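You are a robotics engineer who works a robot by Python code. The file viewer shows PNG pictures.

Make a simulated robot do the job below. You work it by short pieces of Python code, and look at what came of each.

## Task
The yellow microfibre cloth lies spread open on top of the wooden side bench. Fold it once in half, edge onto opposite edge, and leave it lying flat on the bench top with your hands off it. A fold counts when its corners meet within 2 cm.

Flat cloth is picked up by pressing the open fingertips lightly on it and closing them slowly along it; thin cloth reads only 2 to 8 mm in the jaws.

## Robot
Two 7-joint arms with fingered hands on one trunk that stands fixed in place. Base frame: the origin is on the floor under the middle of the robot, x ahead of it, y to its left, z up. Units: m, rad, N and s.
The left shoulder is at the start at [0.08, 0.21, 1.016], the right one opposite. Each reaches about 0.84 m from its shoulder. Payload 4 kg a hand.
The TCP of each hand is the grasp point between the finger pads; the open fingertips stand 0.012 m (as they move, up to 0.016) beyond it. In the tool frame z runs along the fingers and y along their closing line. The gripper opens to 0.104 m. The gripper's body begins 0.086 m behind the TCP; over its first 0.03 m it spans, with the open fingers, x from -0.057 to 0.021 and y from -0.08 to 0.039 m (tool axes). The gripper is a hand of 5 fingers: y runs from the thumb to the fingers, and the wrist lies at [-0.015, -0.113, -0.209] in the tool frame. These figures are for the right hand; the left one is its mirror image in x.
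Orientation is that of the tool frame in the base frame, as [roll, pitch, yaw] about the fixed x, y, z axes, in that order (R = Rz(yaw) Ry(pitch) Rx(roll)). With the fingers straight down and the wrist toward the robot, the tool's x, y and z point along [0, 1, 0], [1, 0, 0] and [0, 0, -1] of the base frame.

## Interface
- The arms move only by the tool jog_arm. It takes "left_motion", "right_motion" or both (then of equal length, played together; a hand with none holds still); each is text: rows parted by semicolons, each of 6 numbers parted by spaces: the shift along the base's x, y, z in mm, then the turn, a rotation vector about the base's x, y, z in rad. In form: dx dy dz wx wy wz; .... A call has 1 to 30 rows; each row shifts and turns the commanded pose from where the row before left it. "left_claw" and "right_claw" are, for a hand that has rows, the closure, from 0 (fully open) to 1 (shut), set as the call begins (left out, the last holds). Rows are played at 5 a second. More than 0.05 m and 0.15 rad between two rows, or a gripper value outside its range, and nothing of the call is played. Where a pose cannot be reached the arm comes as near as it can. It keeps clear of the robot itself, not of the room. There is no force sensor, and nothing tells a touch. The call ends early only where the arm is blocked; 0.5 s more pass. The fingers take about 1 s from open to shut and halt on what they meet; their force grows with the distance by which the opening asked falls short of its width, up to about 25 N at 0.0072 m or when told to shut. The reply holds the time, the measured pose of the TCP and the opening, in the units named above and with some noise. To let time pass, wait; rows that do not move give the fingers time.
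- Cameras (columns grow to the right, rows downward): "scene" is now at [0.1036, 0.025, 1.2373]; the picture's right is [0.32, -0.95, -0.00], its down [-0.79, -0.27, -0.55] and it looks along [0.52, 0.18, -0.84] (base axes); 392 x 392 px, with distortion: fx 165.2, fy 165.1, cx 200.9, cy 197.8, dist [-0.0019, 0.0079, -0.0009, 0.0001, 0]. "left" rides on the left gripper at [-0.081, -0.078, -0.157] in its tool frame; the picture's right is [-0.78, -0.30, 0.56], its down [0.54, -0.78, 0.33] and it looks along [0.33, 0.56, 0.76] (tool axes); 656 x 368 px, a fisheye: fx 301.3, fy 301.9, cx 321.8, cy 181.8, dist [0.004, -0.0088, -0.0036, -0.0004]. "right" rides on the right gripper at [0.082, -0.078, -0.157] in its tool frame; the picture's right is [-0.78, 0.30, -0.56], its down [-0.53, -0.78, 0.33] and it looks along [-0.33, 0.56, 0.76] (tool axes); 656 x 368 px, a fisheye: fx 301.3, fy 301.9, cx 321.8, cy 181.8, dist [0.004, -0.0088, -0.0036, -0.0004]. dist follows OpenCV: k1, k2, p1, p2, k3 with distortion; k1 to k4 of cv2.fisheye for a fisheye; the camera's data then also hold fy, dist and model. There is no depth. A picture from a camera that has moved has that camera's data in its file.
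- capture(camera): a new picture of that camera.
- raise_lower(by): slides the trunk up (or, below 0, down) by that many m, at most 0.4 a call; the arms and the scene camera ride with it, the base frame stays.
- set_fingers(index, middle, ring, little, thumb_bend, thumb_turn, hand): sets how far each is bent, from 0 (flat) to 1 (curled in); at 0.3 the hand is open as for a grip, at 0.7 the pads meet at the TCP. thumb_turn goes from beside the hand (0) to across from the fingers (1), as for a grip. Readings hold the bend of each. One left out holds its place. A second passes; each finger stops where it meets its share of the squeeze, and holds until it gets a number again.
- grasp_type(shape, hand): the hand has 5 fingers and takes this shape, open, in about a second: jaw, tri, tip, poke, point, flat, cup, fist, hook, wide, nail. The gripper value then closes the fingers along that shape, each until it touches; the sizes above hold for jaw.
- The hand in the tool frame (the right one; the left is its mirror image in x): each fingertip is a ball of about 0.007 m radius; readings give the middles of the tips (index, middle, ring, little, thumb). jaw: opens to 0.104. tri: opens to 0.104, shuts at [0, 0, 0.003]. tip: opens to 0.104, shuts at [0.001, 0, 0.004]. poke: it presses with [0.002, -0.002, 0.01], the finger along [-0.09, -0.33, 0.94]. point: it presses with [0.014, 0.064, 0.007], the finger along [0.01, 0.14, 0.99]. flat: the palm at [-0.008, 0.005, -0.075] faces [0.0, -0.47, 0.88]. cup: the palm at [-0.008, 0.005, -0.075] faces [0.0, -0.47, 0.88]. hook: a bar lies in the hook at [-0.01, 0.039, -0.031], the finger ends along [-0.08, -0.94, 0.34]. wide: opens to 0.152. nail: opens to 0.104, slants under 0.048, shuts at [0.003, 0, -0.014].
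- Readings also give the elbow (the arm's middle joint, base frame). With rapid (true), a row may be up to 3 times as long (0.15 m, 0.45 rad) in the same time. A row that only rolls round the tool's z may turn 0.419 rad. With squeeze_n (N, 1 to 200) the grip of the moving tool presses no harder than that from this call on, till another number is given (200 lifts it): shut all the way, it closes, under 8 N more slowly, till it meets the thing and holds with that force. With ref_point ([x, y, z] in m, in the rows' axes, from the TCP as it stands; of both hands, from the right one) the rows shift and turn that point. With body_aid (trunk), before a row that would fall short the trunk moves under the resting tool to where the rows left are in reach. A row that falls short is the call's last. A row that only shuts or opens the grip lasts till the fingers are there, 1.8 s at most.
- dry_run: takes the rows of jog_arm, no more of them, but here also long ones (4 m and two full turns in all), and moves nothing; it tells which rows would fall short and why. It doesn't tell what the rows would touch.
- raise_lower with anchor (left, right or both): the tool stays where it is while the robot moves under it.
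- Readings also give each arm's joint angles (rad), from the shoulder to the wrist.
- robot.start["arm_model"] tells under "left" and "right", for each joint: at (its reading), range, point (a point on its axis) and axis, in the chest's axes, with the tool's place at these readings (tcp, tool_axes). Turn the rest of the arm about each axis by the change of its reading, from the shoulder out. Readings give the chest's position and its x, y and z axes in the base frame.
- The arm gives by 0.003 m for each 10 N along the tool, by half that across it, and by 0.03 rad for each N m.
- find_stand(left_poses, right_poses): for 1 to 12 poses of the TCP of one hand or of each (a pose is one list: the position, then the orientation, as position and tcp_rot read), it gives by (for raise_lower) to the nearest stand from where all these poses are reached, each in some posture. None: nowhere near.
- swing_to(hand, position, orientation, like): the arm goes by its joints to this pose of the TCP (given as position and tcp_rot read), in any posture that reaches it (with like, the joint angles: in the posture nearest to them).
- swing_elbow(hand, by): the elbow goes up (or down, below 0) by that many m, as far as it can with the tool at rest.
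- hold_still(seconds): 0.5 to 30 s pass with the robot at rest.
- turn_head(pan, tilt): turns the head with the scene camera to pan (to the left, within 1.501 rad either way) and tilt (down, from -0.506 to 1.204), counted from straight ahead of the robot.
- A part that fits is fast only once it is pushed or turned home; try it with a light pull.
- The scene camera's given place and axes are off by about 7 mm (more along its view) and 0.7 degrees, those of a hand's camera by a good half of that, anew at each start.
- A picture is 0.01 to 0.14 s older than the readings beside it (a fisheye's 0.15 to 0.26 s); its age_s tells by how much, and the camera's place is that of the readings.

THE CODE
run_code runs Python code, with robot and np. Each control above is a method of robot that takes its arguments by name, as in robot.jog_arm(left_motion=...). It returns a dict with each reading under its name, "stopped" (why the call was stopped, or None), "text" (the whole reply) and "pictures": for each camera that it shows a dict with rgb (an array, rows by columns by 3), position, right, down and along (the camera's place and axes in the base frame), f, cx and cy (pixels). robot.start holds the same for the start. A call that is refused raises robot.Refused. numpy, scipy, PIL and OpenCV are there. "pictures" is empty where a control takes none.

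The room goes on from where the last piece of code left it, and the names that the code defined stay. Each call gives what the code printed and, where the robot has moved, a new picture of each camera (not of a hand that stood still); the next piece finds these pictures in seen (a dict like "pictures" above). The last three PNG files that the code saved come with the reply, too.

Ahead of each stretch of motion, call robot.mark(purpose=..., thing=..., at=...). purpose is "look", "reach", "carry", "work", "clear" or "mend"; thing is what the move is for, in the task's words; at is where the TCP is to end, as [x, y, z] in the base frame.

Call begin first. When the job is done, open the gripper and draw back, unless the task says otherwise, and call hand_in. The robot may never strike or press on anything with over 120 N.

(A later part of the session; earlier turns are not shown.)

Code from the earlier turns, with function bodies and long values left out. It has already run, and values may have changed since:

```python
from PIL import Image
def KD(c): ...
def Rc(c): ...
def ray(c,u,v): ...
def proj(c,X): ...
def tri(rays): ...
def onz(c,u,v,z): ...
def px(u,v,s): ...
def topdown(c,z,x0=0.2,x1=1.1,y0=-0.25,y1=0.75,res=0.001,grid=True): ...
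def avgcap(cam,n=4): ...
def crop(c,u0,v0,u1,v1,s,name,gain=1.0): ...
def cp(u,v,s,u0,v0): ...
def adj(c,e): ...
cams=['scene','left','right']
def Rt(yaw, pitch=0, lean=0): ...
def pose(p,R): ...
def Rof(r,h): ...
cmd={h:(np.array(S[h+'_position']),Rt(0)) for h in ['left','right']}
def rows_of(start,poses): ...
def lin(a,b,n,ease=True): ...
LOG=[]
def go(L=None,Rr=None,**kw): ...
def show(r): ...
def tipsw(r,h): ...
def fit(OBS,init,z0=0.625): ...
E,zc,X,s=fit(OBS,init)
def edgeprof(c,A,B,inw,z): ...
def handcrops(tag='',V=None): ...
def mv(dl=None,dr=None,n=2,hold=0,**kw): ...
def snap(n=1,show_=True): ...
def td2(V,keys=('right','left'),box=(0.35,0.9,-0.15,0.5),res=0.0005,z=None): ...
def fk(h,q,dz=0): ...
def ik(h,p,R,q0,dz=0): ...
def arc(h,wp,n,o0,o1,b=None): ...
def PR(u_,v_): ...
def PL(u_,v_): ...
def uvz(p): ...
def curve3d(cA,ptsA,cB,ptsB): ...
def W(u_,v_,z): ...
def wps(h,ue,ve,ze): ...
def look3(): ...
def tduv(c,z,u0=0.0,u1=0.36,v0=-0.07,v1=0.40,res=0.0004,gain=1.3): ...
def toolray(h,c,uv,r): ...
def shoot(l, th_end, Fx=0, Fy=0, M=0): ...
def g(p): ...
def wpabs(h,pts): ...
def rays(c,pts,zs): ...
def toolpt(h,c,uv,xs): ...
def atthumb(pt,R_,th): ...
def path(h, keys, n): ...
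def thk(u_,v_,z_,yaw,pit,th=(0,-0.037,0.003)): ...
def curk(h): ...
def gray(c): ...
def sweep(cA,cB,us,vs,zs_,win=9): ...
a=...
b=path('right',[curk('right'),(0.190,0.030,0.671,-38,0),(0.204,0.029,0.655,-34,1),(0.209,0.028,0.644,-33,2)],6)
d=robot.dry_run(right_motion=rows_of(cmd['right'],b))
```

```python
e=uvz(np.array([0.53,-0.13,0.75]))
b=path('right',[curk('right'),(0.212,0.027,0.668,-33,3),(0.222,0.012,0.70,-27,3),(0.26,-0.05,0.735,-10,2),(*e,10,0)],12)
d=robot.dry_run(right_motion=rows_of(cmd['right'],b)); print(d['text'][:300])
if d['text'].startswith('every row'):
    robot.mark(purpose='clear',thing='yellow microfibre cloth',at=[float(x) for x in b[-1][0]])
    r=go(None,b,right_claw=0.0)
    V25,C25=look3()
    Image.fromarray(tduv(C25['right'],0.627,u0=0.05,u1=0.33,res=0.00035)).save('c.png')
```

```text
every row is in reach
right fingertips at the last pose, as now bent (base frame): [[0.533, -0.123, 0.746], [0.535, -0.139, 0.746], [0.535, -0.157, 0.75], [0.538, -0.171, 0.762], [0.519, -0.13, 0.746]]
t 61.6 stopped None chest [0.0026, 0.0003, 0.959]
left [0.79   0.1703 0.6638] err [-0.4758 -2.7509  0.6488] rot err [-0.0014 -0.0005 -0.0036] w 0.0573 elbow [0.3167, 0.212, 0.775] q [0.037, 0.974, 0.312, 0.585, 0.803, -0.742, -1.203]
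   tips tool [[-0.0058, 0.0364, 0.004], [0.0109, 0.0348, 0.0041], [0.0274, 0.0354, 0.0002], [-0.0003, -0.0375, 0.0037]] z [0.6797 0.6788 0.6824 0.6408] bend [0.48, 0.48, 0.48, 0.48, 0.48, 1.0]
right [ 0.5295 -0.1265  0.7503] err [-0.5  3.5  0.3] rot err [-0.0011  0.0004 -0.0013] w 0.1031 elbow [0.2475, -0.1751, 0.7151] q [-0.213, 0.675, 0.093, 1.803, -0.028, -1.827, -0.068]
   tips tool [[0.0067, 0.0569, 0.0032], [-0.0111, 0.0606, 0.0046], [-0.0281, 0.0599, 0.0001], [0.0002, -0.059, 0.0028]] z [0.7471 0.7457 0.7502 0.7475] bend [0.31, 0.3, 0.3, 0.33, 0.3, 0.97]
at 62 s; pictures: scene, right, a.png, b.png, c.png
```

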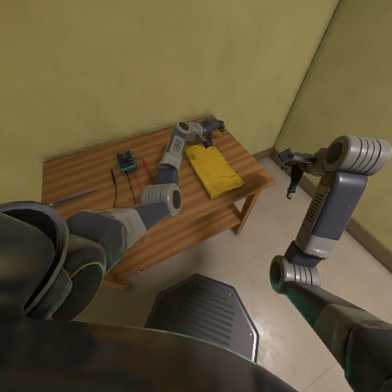

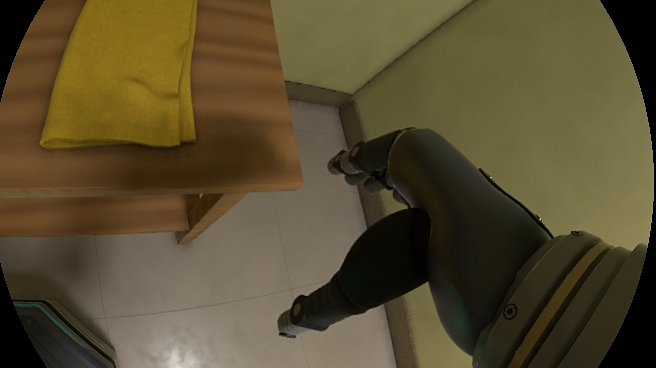

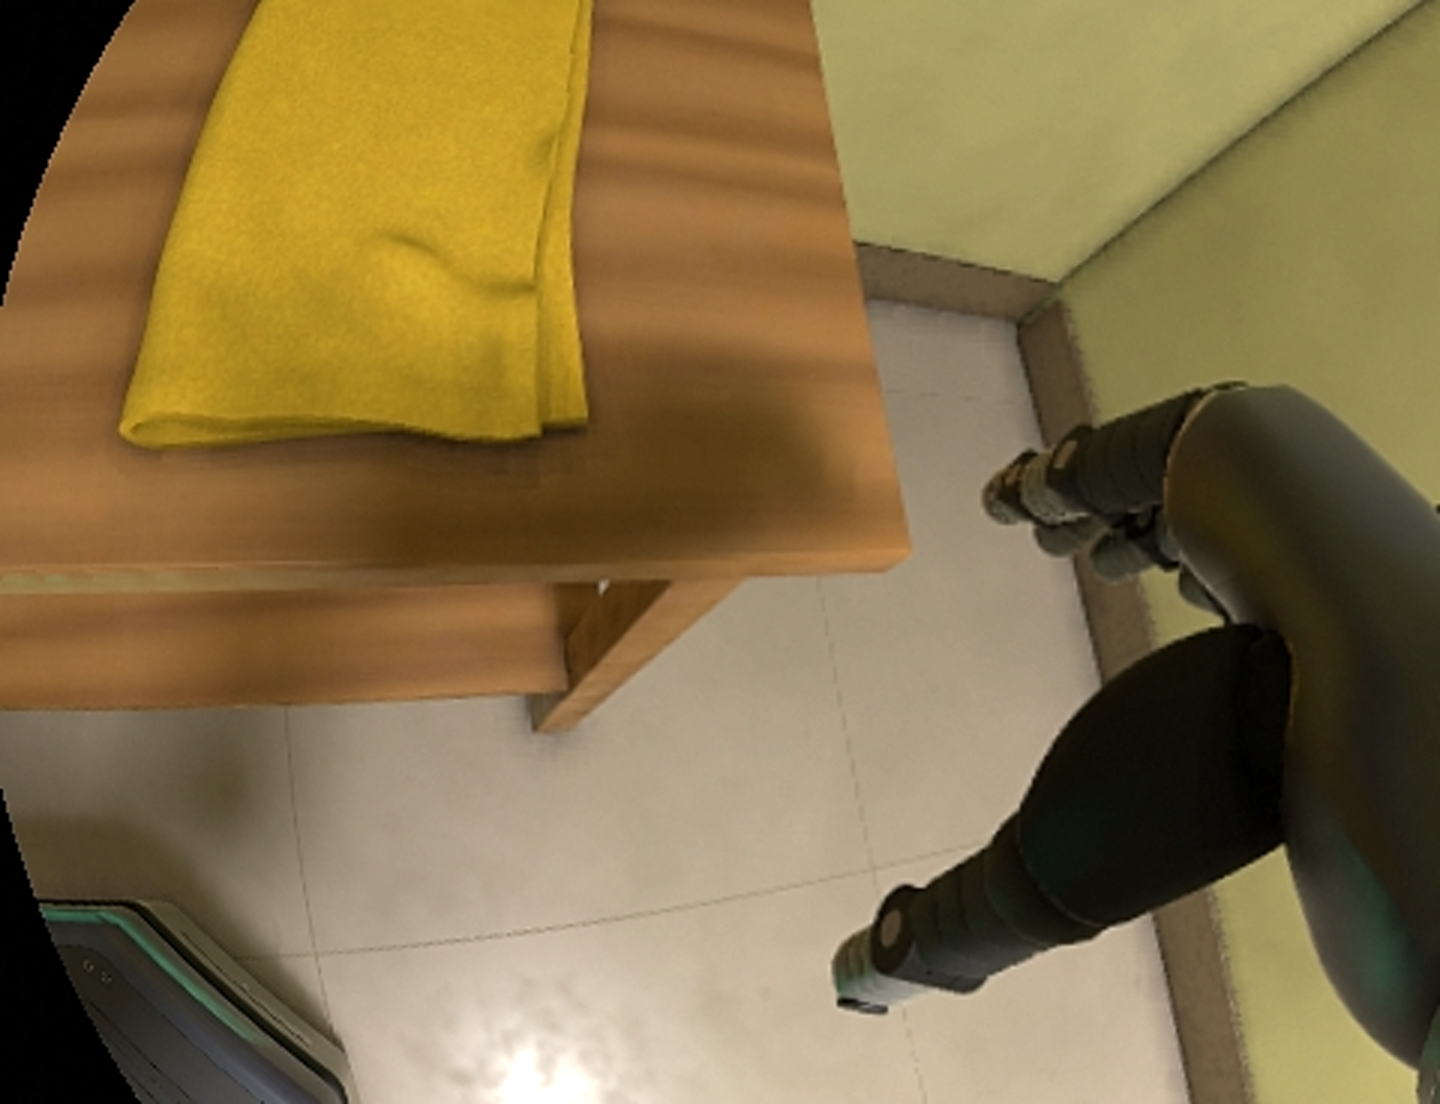

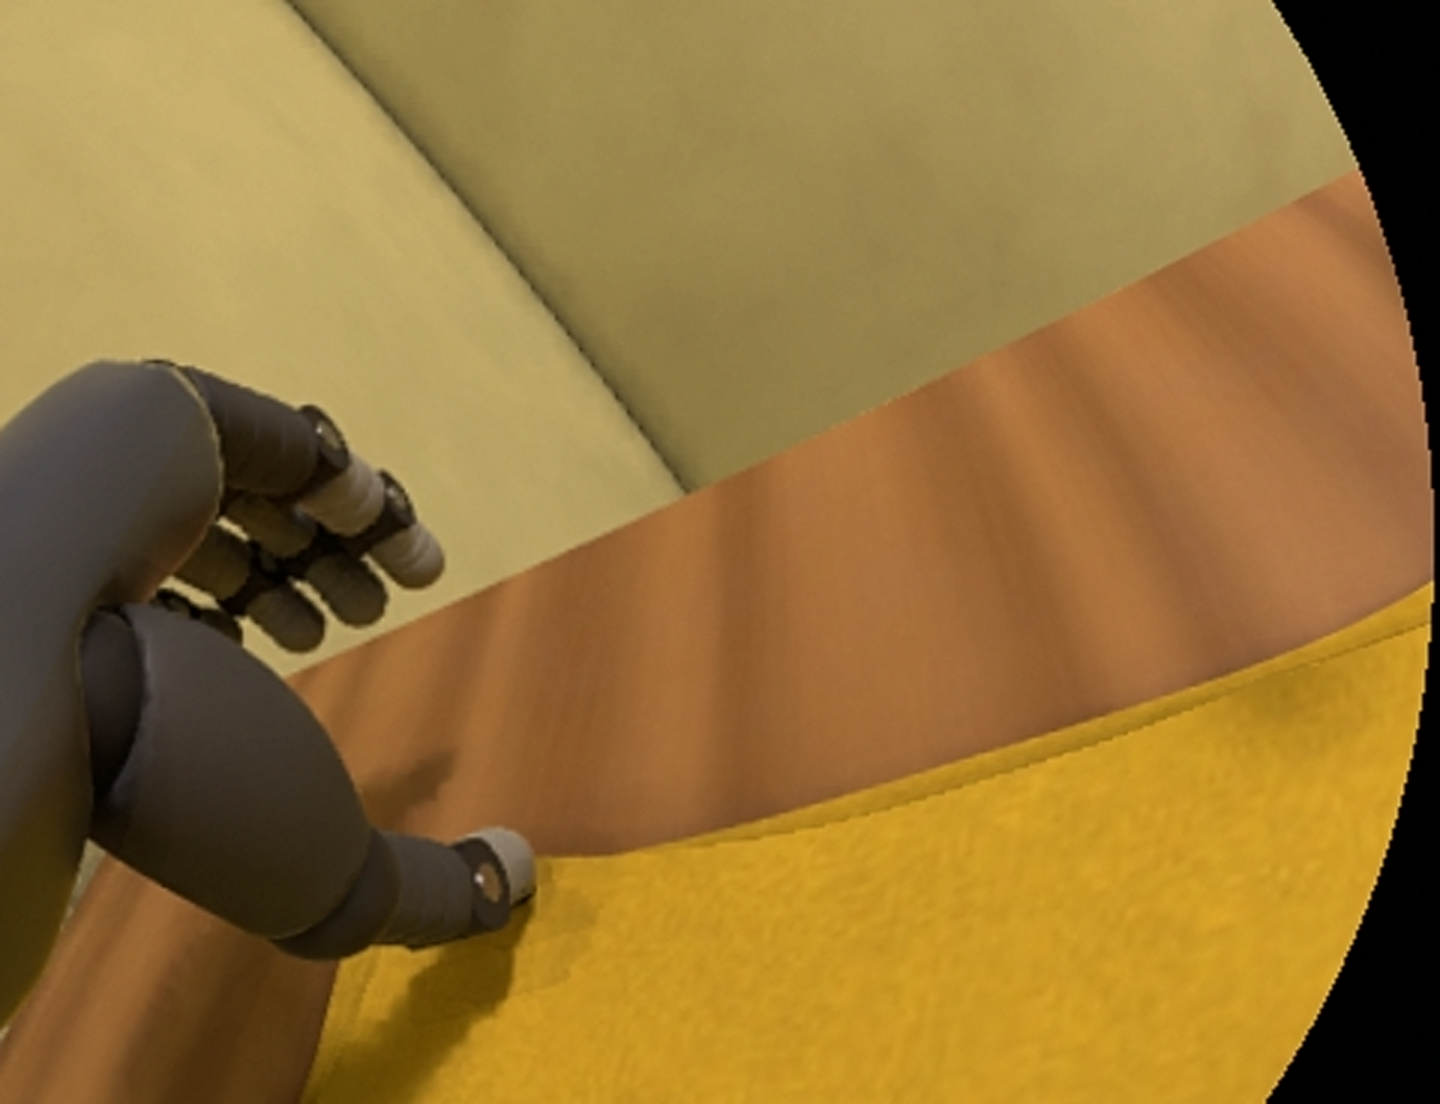

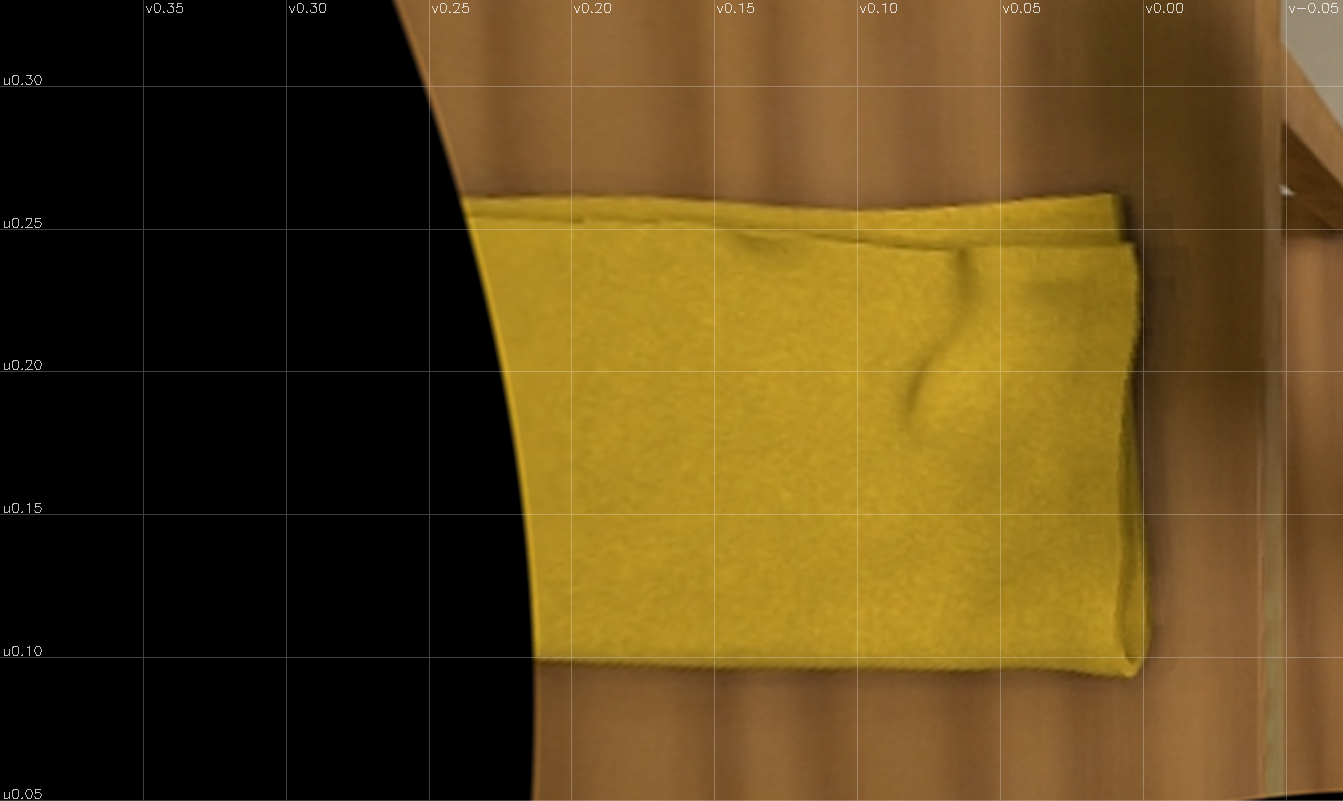

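```python
print('before'); rays(C25['right'],[PR(541,434),PR(588,421)],(0.6244,0.628,0.632)); print(uvz(C25['right']['position']))
a=path('left',[curk('left'),thk(0.245,0.272,0.665,-27,30),thk(0.19,0.285,0.715,-30,18),(0.13,0.305,0.755,-33,8)],10)
b=path('right',[curk('right'),(0.255,-0.035,0.705,4,0),(0.218,0.028,0.672,-3,0),(0.213,0.040,0.652,-5,0)],10)
d=robot.dry_run(left_motion=rows_of(cmd['left'],a),right_motion=rows_of(cmd['right'],b)); print(d['text'][:400])
if d['text'].startswith('every row'):
    robot.mark(purpose='mend',thing='yellow microfibre cloth',at=[float(x) for x in b[-1][0]])
    r=go(a,b,right_claw=1.0,left_claw=0.0)
    V26,C26=look3()
    Image.fromarray(tduv(C26['left'],0.627,u0=0.05,u1=0.33,res=0.00035)).save('c.png')
    print([uvz(t_).round(4).tolist() for t_ in tipsw(r,'right')])
```

```text
before
   [[0.246, 0.005, 0.624], [0.245, 0.003, 0.628], [0.244, 0.001, 0.632]]
   [[0.263, 0.011, 0.624], [0.262, 0.009, 0.628], [0.261, 0.007, 0.632]]
[ 0.194  -0.1334  0.9089]
every row is in reach
left fingertips at the last pose, as now bent (base frame): [[0.731, 0.271, 0.758], [0.74, 0.286, 0.758], [0.749, 0.3, 0.762], [0.759, 0.312, 0.774], [0.674, 0.316, 0.749]]
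right fingertips at the last pose, as now bent (base frame): [[0.632, 0.052, 0.649], [0.634, 0.034, 0.648], [0.632, 0.019, 0.652], [0.626, 0.003, 0.67], [0.516, 0.056, 0.65]]
t 64.8 stopped None chest [0.0036, 0.0018, 0.9576]
left [0.7039 0.2964 0.7562] err [0.0696 0.224  1.2   ] rot err [-0.0002 -0.0022  0.0042] w 0.096 elbow [0.3381, 0.2773, 0.8224] q [0.276, 1.164, 0.141, 0.785, 0.487, -1.442, -0.876]
   tips tool [[-0.0063, 0.0579, 0.0033], [0.0107, 0.0588, 0.0042], [0.0285, 0.0598, 0.0002], [0.0, -0.0589, 0.0015]] z [0.7611 0.7604 0.7645 0.7464] bend [0.31, 0.3, 0.3, 0.32, 0.35, 0.97]
right [0.5755 0.0503 0.6516] err [ 0.363   0.1972 -0.4   ] rot err [-0.0033 -0.0033  0.0055] w 0.0464 elbow [0.2422, -0.1108, 0.7247] q [-0.56, 0.742, -0.052, 1.239, -0.367, -1.461, 0.634]
   tips tool [[0.0061, 0.0556, 0.0038], [-0.011, 0.0131, 0.0038], [-0.0272, 0.0126, 0.0], [0.0, -0.0254, 0.0027]] z [0.648  0.6479 0.6517 0.6488] bend [0.32, 0.65, 0.66, 0.44, 0.53, 1.0]
[[0.2516, 0.081, 0.648], [0.2302, 0.0405, 0.6479], [0.2403, 0.0278, 0.6517], [0.2734, 0.0356, 0.6653], [0.1938, 0.024, 0.6488]]
at 67 s; pictures: scene, right, left, a.png, b.png, c.png
```

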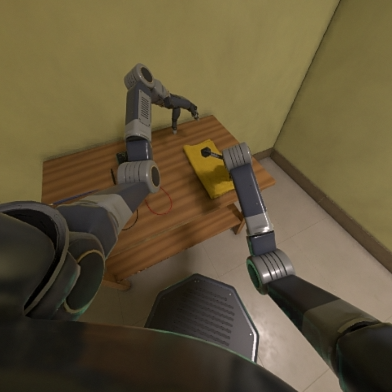

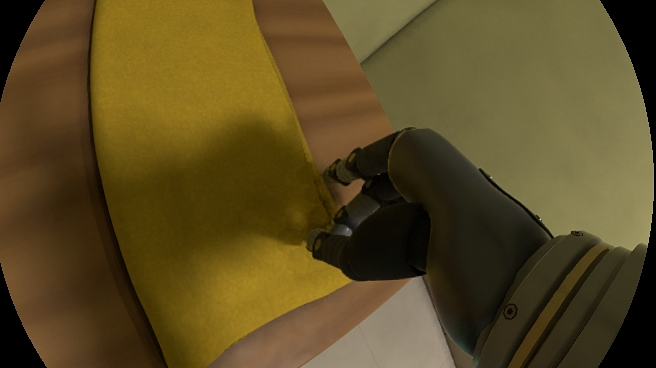

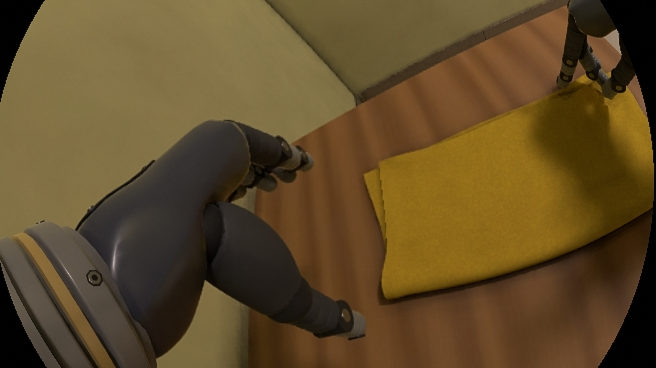

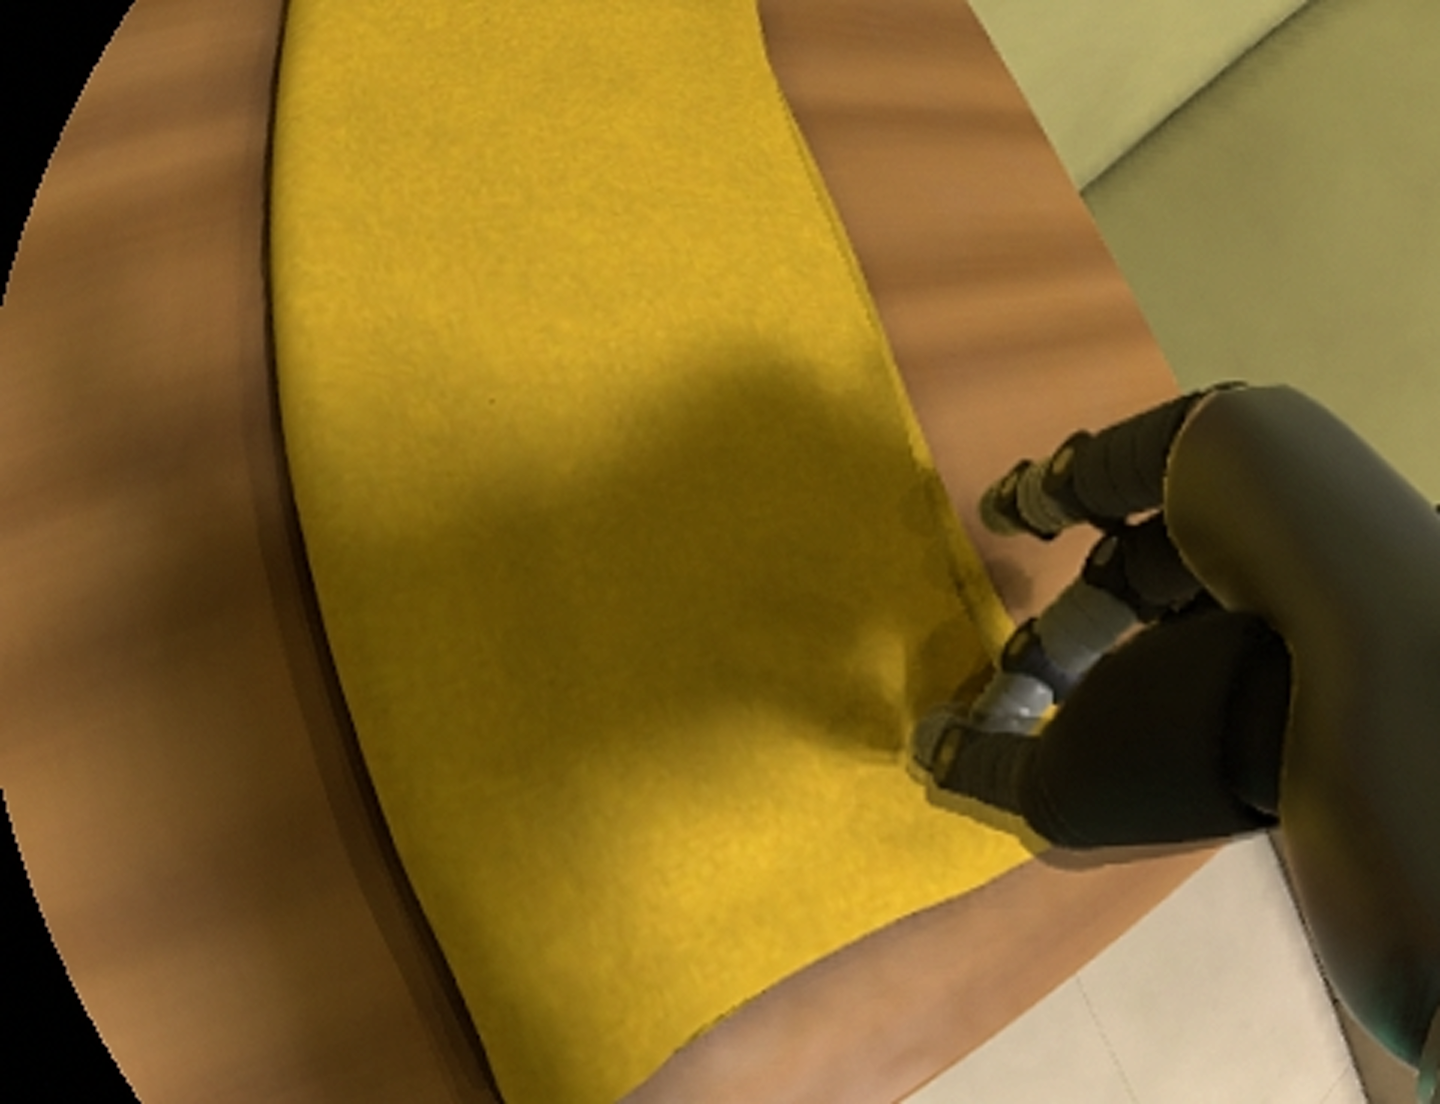

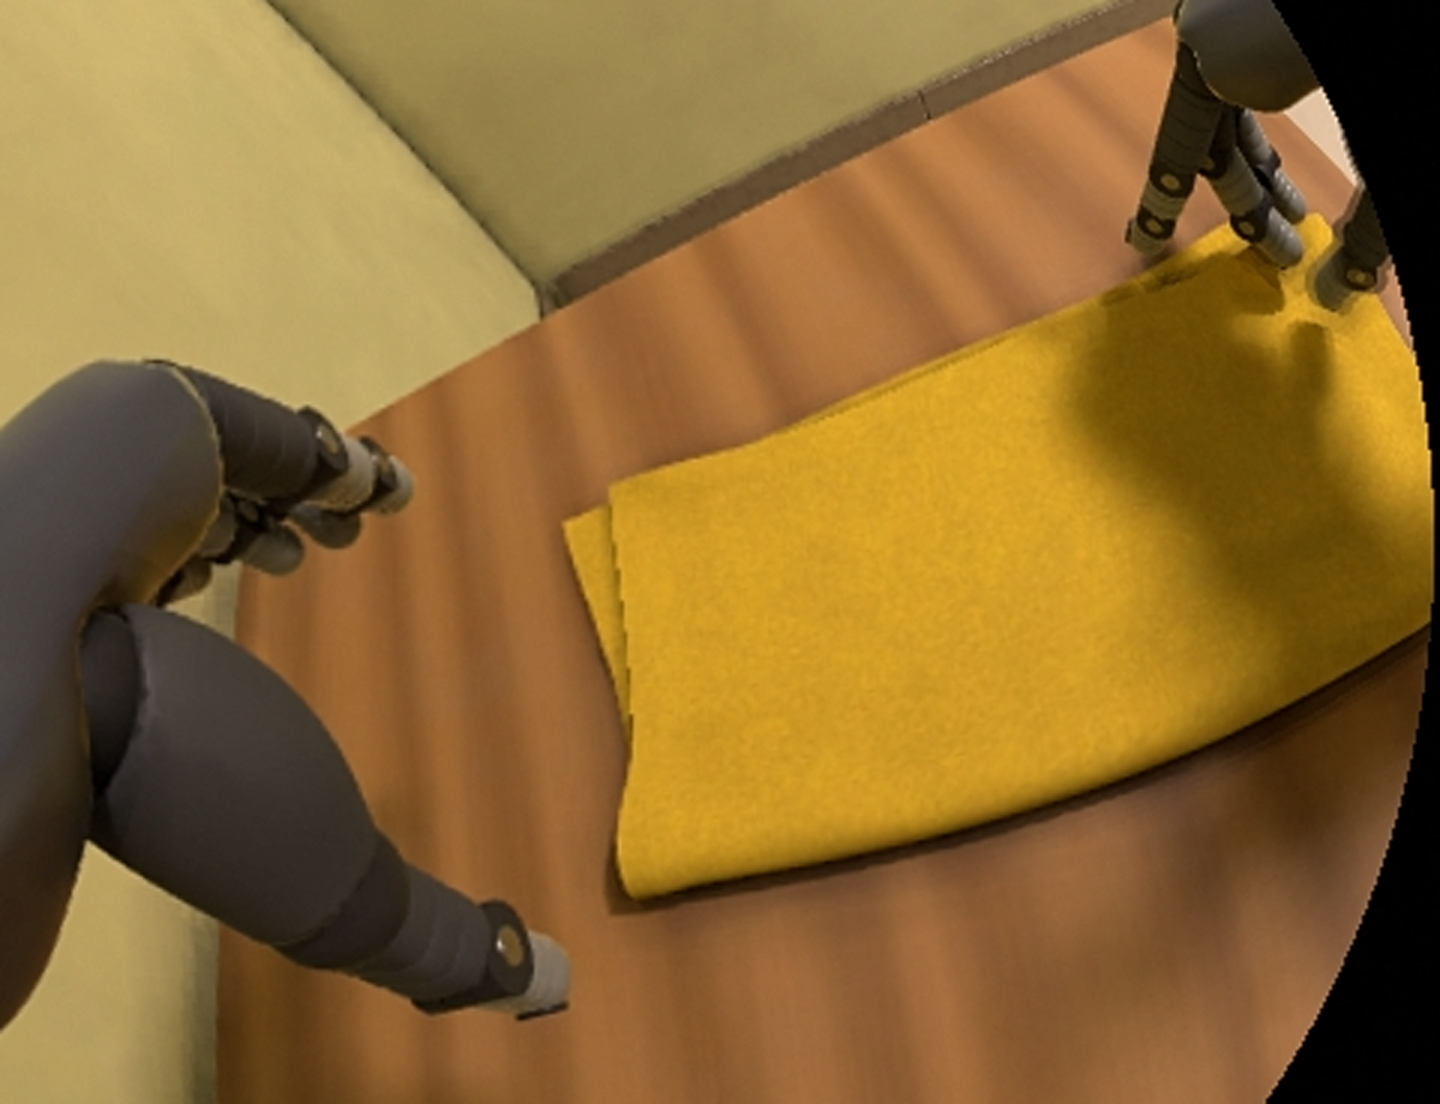

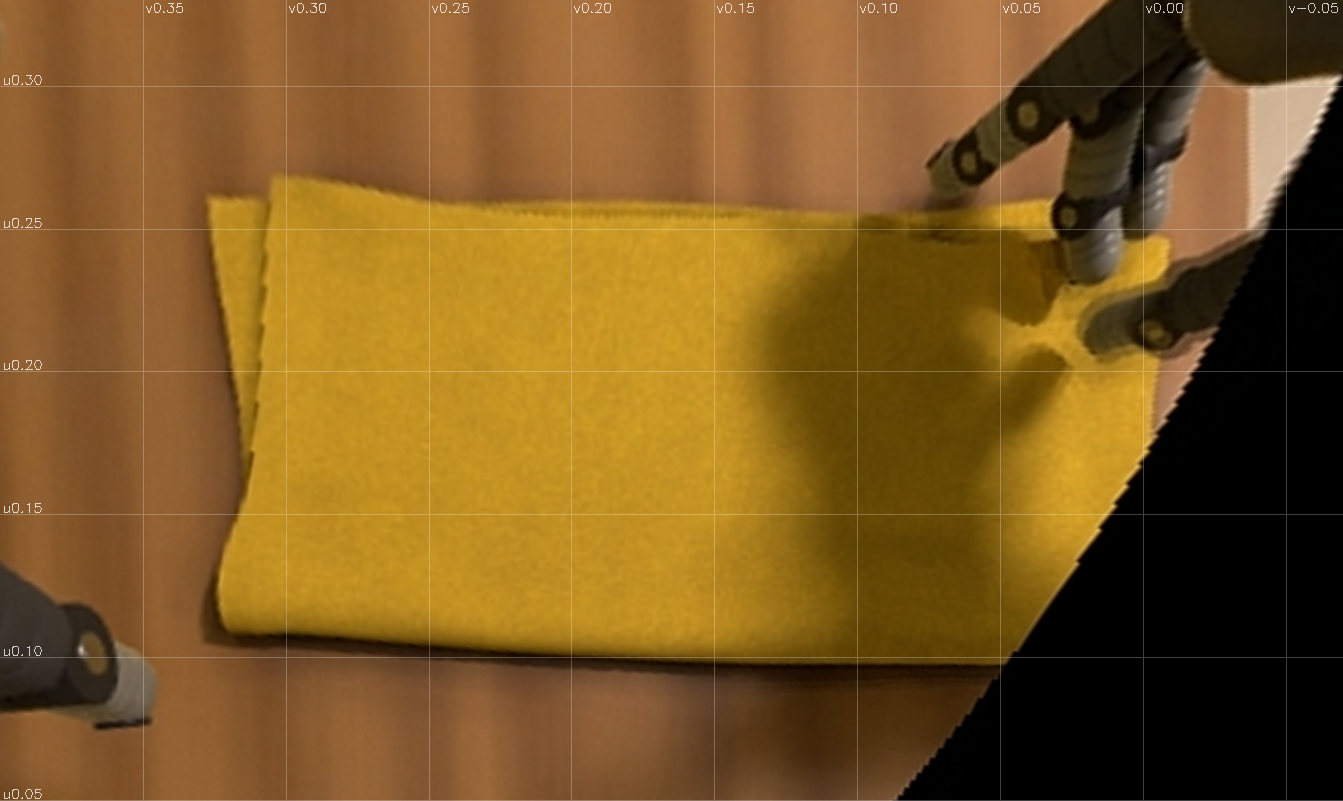

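```python
r=robot.hold_still(seconds=1.0); LOG.append(r); show(r)
print([uvz(t_).round(4).tolist() for t_ in tipsw(r,'right')])
V27={k:avgcap(k,3) for k in cams}; C27={k:adj(V27[k],E[k]) for k in cams}
crop(V27['left'],520,30,656,150,8,'a.png',1.4); crop(V27['left'],340,130,440,320,6,'b.png',1.4); crop(V27['scene'],170,125,260,210,12,'c.png',1.3)
rays(C27['left'],[PL(563,521),PL(608,486),PL(1318,215)],(0.6244,0.628,0.632,0.64)); print(uvz(C27['left']['position']))
```

```text
t 70.0 stopped None chest [0.0036, 0.0018, 0.9576]
left [0.7039 0.2964 0.7562] err [0.0696 0.224  1.2   ] rot err [-0.0002 -0.0022  0.0042] w 0.096 elbow [0.3381, 0.2773, 0.8224] q [0.276, 1.164, 0.141, 0.785, 0.485, -1.442, -0.876]
   tips tool [[-0.0063, 0.0579, 0.0033], [0.0107, 0.0588, 0.0042], [0.0285, 0.0598, 0.0002], [0.0, -0.0589, 0.0015]] z [0.7611 0.7604 0.7645 0.7464] bend [0.31, 0.3, 0.3, 0.31, 0.35, 0.97]
right [0.5756 0.0501 0.6517] err [ 0.463  -0.0028 -0.3   ] rot err [-0.0033 -0.0033  0.0055] w 0.0046 elbow [0.2422, -0.1108, 0.7247] q [-0.56, 0.742, -0.052, 1.239, -0.367, -1.461, 0.634]
   tips tool [[0.0064, 0.0262, 0.0039], [-0.0104, 0.0024, 0.0041], [-0.0281, 0.004, -0.0003], [0.0005, -0.006, 0.0032]] z [0.6479 0.6476 0.6521 0.6485] bend [0.56, 0.71, 0.71, 0.71, 0.7, 1.0]
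[[0.2292, 0.0622, 0.6479], [0.2219, 0.0339, 0.6476], [0.2346, 0.0215, 0.6521], [0.2464, 0.0122, 0.6635], [0.2084, 0.0368, 0.6485]]
   [[0.263, 0.328, 0.624], [0.261, 0.326, 0.628], [0.257, 0.325, 0.632], [0.251, 0.321, 0.64]]
   [[0.27, 0.306, 0.624], [0.267, 0.305, 0.628], [0.264, 0.303, 0.632], [0.258, 0.3, 0.64]]
   [[0.247, -0.01, 0.624], [0.244, -0.007, 0.628], [0.242, -0.004, 0.632], [0.236, 0.002, 0.64]]
[0.0489 0.2038 0.8952]
at 73 s; pictures: scene, right, a.png, b.png, c.png
```

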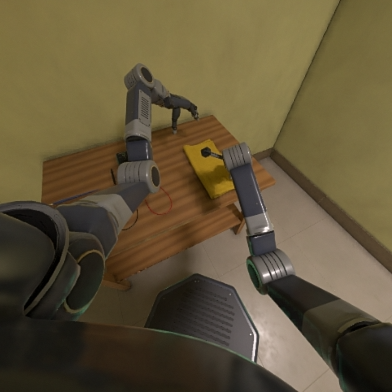

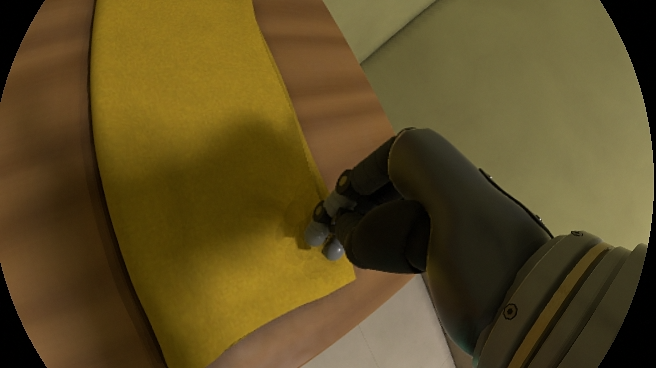

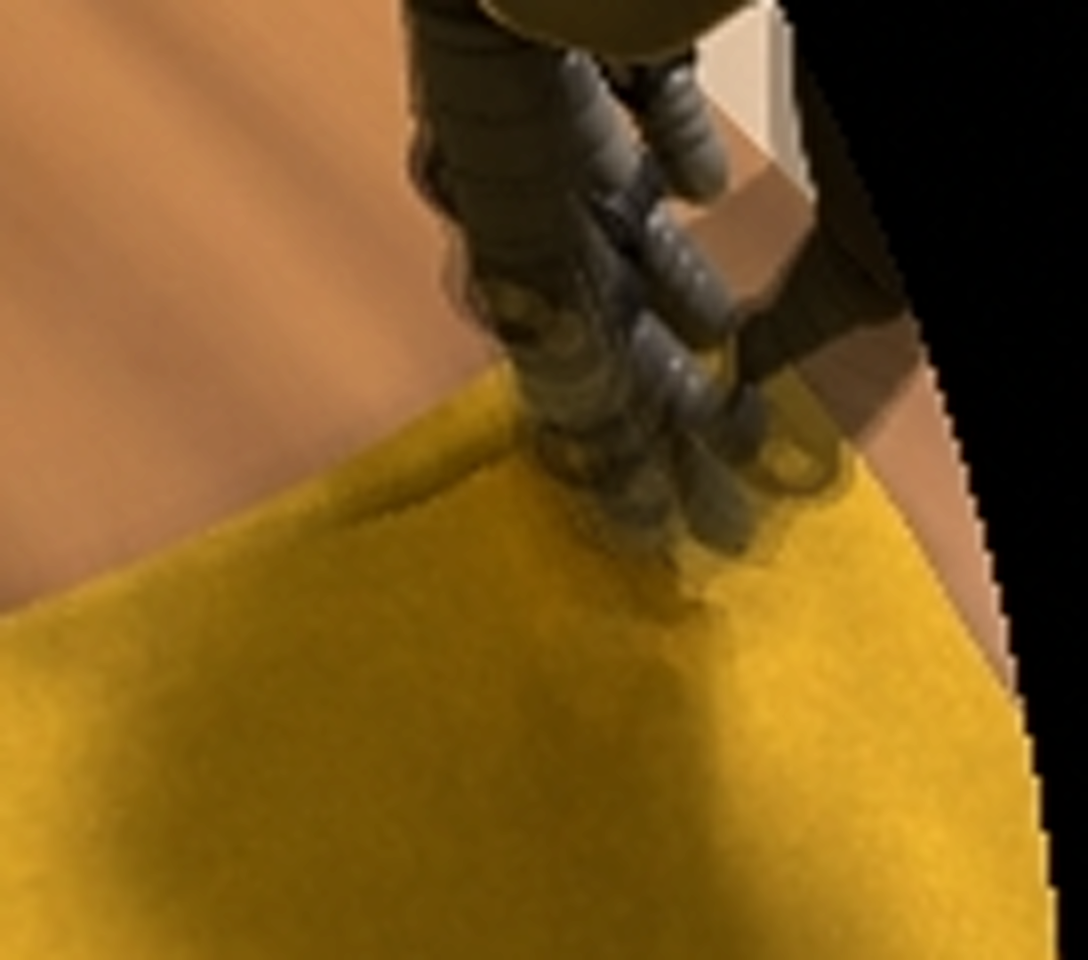

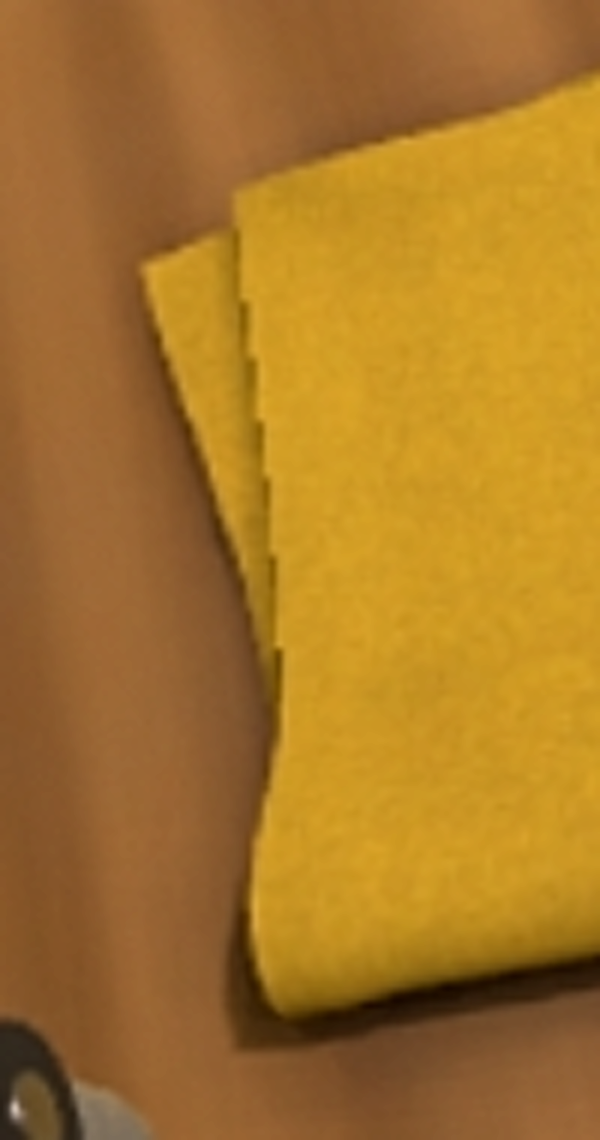

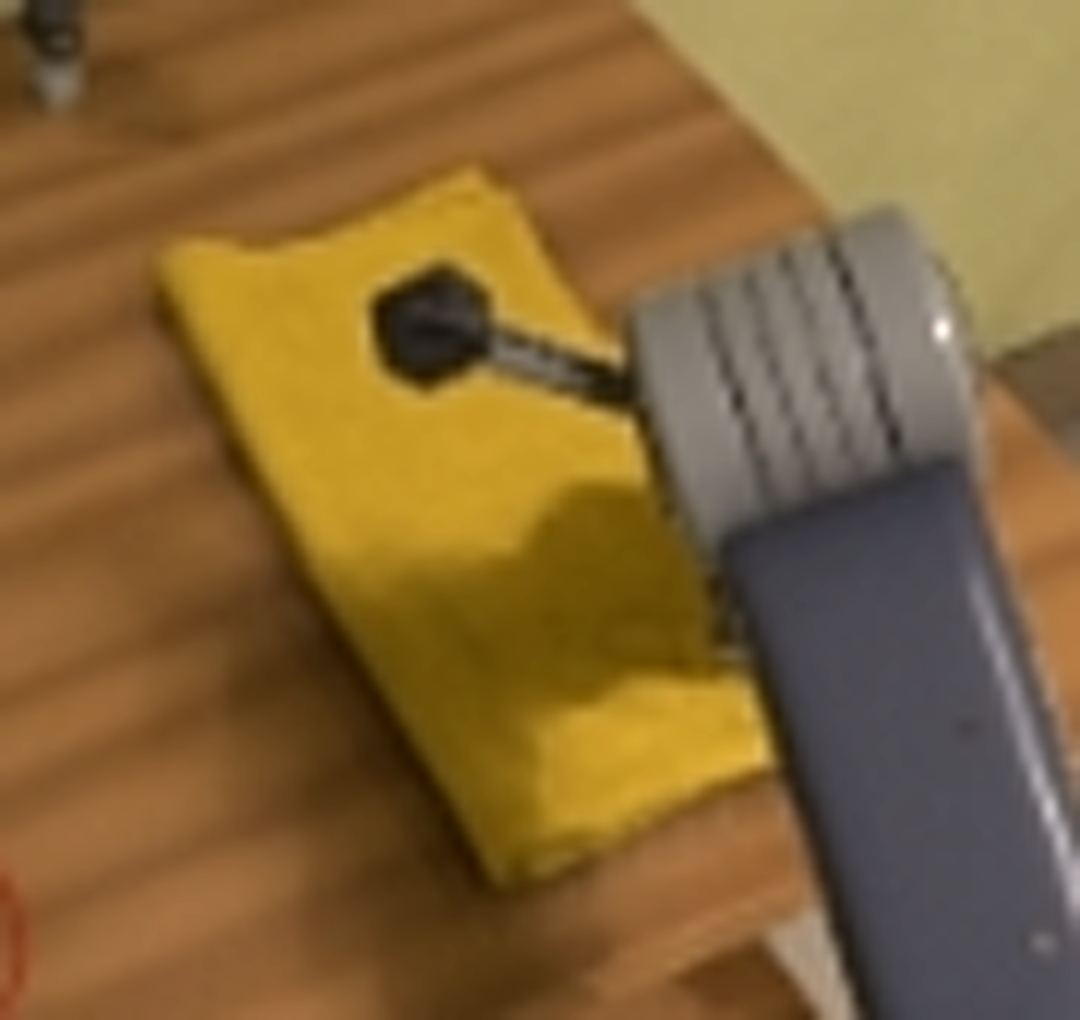

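```python
V,C=look3()
print(cmd)
print(LOG[-1] if len(LOG) else None)
```

```text
{'left': (array([0.7038, 0.2962, 0.755 ]), array([[ 0.5446,  0.8305,  0.1167],
       [ 0.8387, -0.5393, -0.0758],
       [ 0.    ,  0.1392, -0.9903]])), 'right': (array([0.5751, 0.0501, 0.652 ]), array([[ 0.0872,  0.9962,  0.    ],
       [ 0.9962, -0.0872,  0.    ],
       [ 0.    ,  0.    , -1.    ]]))}
{'stopped': None, 'text': 'clock: 70.0\nleft_position: [0.7039, 0.2964, 0.7562]\nleft_tcp_rot: [3.0, -0.001, 0.999]\nleft_grip_width: 0.096\nleft_shape: jaw\nleft_bend: [0.31, 0.3, 0.3, 0.31, 0.35, 0.97]\nleft_fingertips: [[-0.0063, 0.0579, 0.0033], [0.0107, 0.0588, 0.0042], [0.0285, 0.0598, 0.0002], [0.0434, 0.0554, -0.0197], [0.0, -0.0589, 0.0015]]\nleft_joint angles: [0.276, 1.164, 0.141, 0.785, 0.485, -1.442, -0.876]\nleft_elbow: [0.3381, 0.2773, 0.8224]\nright_position: [0.5756, 0.0501, 0.6517]\nright_tcp_rot: [3.138, 0.003, 1.489]\nright_grip_width: 0.0046\nright_shape: jaw\nright_bend: [0.56, 0.71, 0.71, 0.71, 0.7, 1.0]\nright_fingertips: [[0.0064, 0.0262, 0.0039], [-0.0104, 0.0024, 0.0041], [-0.0281, 0.004, -0.0003], [-0.0429, 0.0071, -0.0116], [0.0005, -0.006, 0.0032]]\nright_joint angles: [-0.56, 0.742, -0.052, 1.239, -0.367, -1.461, 0.634]\nright_elbow: [0.2422, -0.1108, 0.7247]\ntrunk travel left (down, up): [-0.334, 0.506]\nchest position: [0.0036, 0.0018, 0.9576]\nchest axes: [[1.0, 0.0, -0.0033], [0.0, 1.0, -0.0011], [0.0033, 0.0011, 1.0]]\nhead pan, tilt: [0.332, 0.988]', 'clock': 70.0, 'left_position': [0.7039, 0.2964, 0.7562], 'left_tcp_rot': [3.0, -0.001, 0.999], 'left_grip_width': 0.096, 'left_shape': 'jaw', 'left_bend': [0.31, 0.3, 0.3, 0.31, 0.35, 0.97], 'left_fingertips': [[-0.0063, 0.0579, 0.0033], [0.0107, 0.0588, 0.0042], [0.0285, 0.0598, 0.0002], [0.0434, 0.0554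, -0.0197], [0.0, -0.0589, 0.0015]], 'left_joint angles': [0.276, 1.164, 0.141, 0.785, 0.485, -1.442, -0.876], 'left_elbow': [0.3381, 0.2773, 0.8224], 'right_position': [0.5756, 0.0501, 0.6517], 'right_tcp_rot': [3.138, 0.003, 1.489], 'right_grip_width': 0.0046, 'right_shape': 'jaw', 'right_bend': [0.56, 0.71, 0.71, 0.71, 0.7, 1.0], 'right_fingertips': [[0.0064, 0.0262, 0.0039], [-0.0104, 0.0024, 0.0041], [-0.0281, 0.004, -0.0003], [-0.0429, 0.0071, -0.0116], [0.0005, -0.006, 0.0032]], 'right_joint angles': [-0.56, 0.742, -0.052, 1.239, -0.367, -1.461, 0.634], 'right_elbow': [0.2422, -0.1108, 0.7247], 'trunk travel left (down, up)': [-0.334, 0.506], 'chest position': [0.0036, 0.0018, 0.9576], 'chest axes': [[1.0, 0.0, -0.0033], [0.0, 1.0, -0.0011], [0.0033, 0.0011, 1.0]], 'head pan, tilt': [0.332, 0.988], 'pictures': {}}
at 77 s; pictures: a.png, b.png, c.png
```

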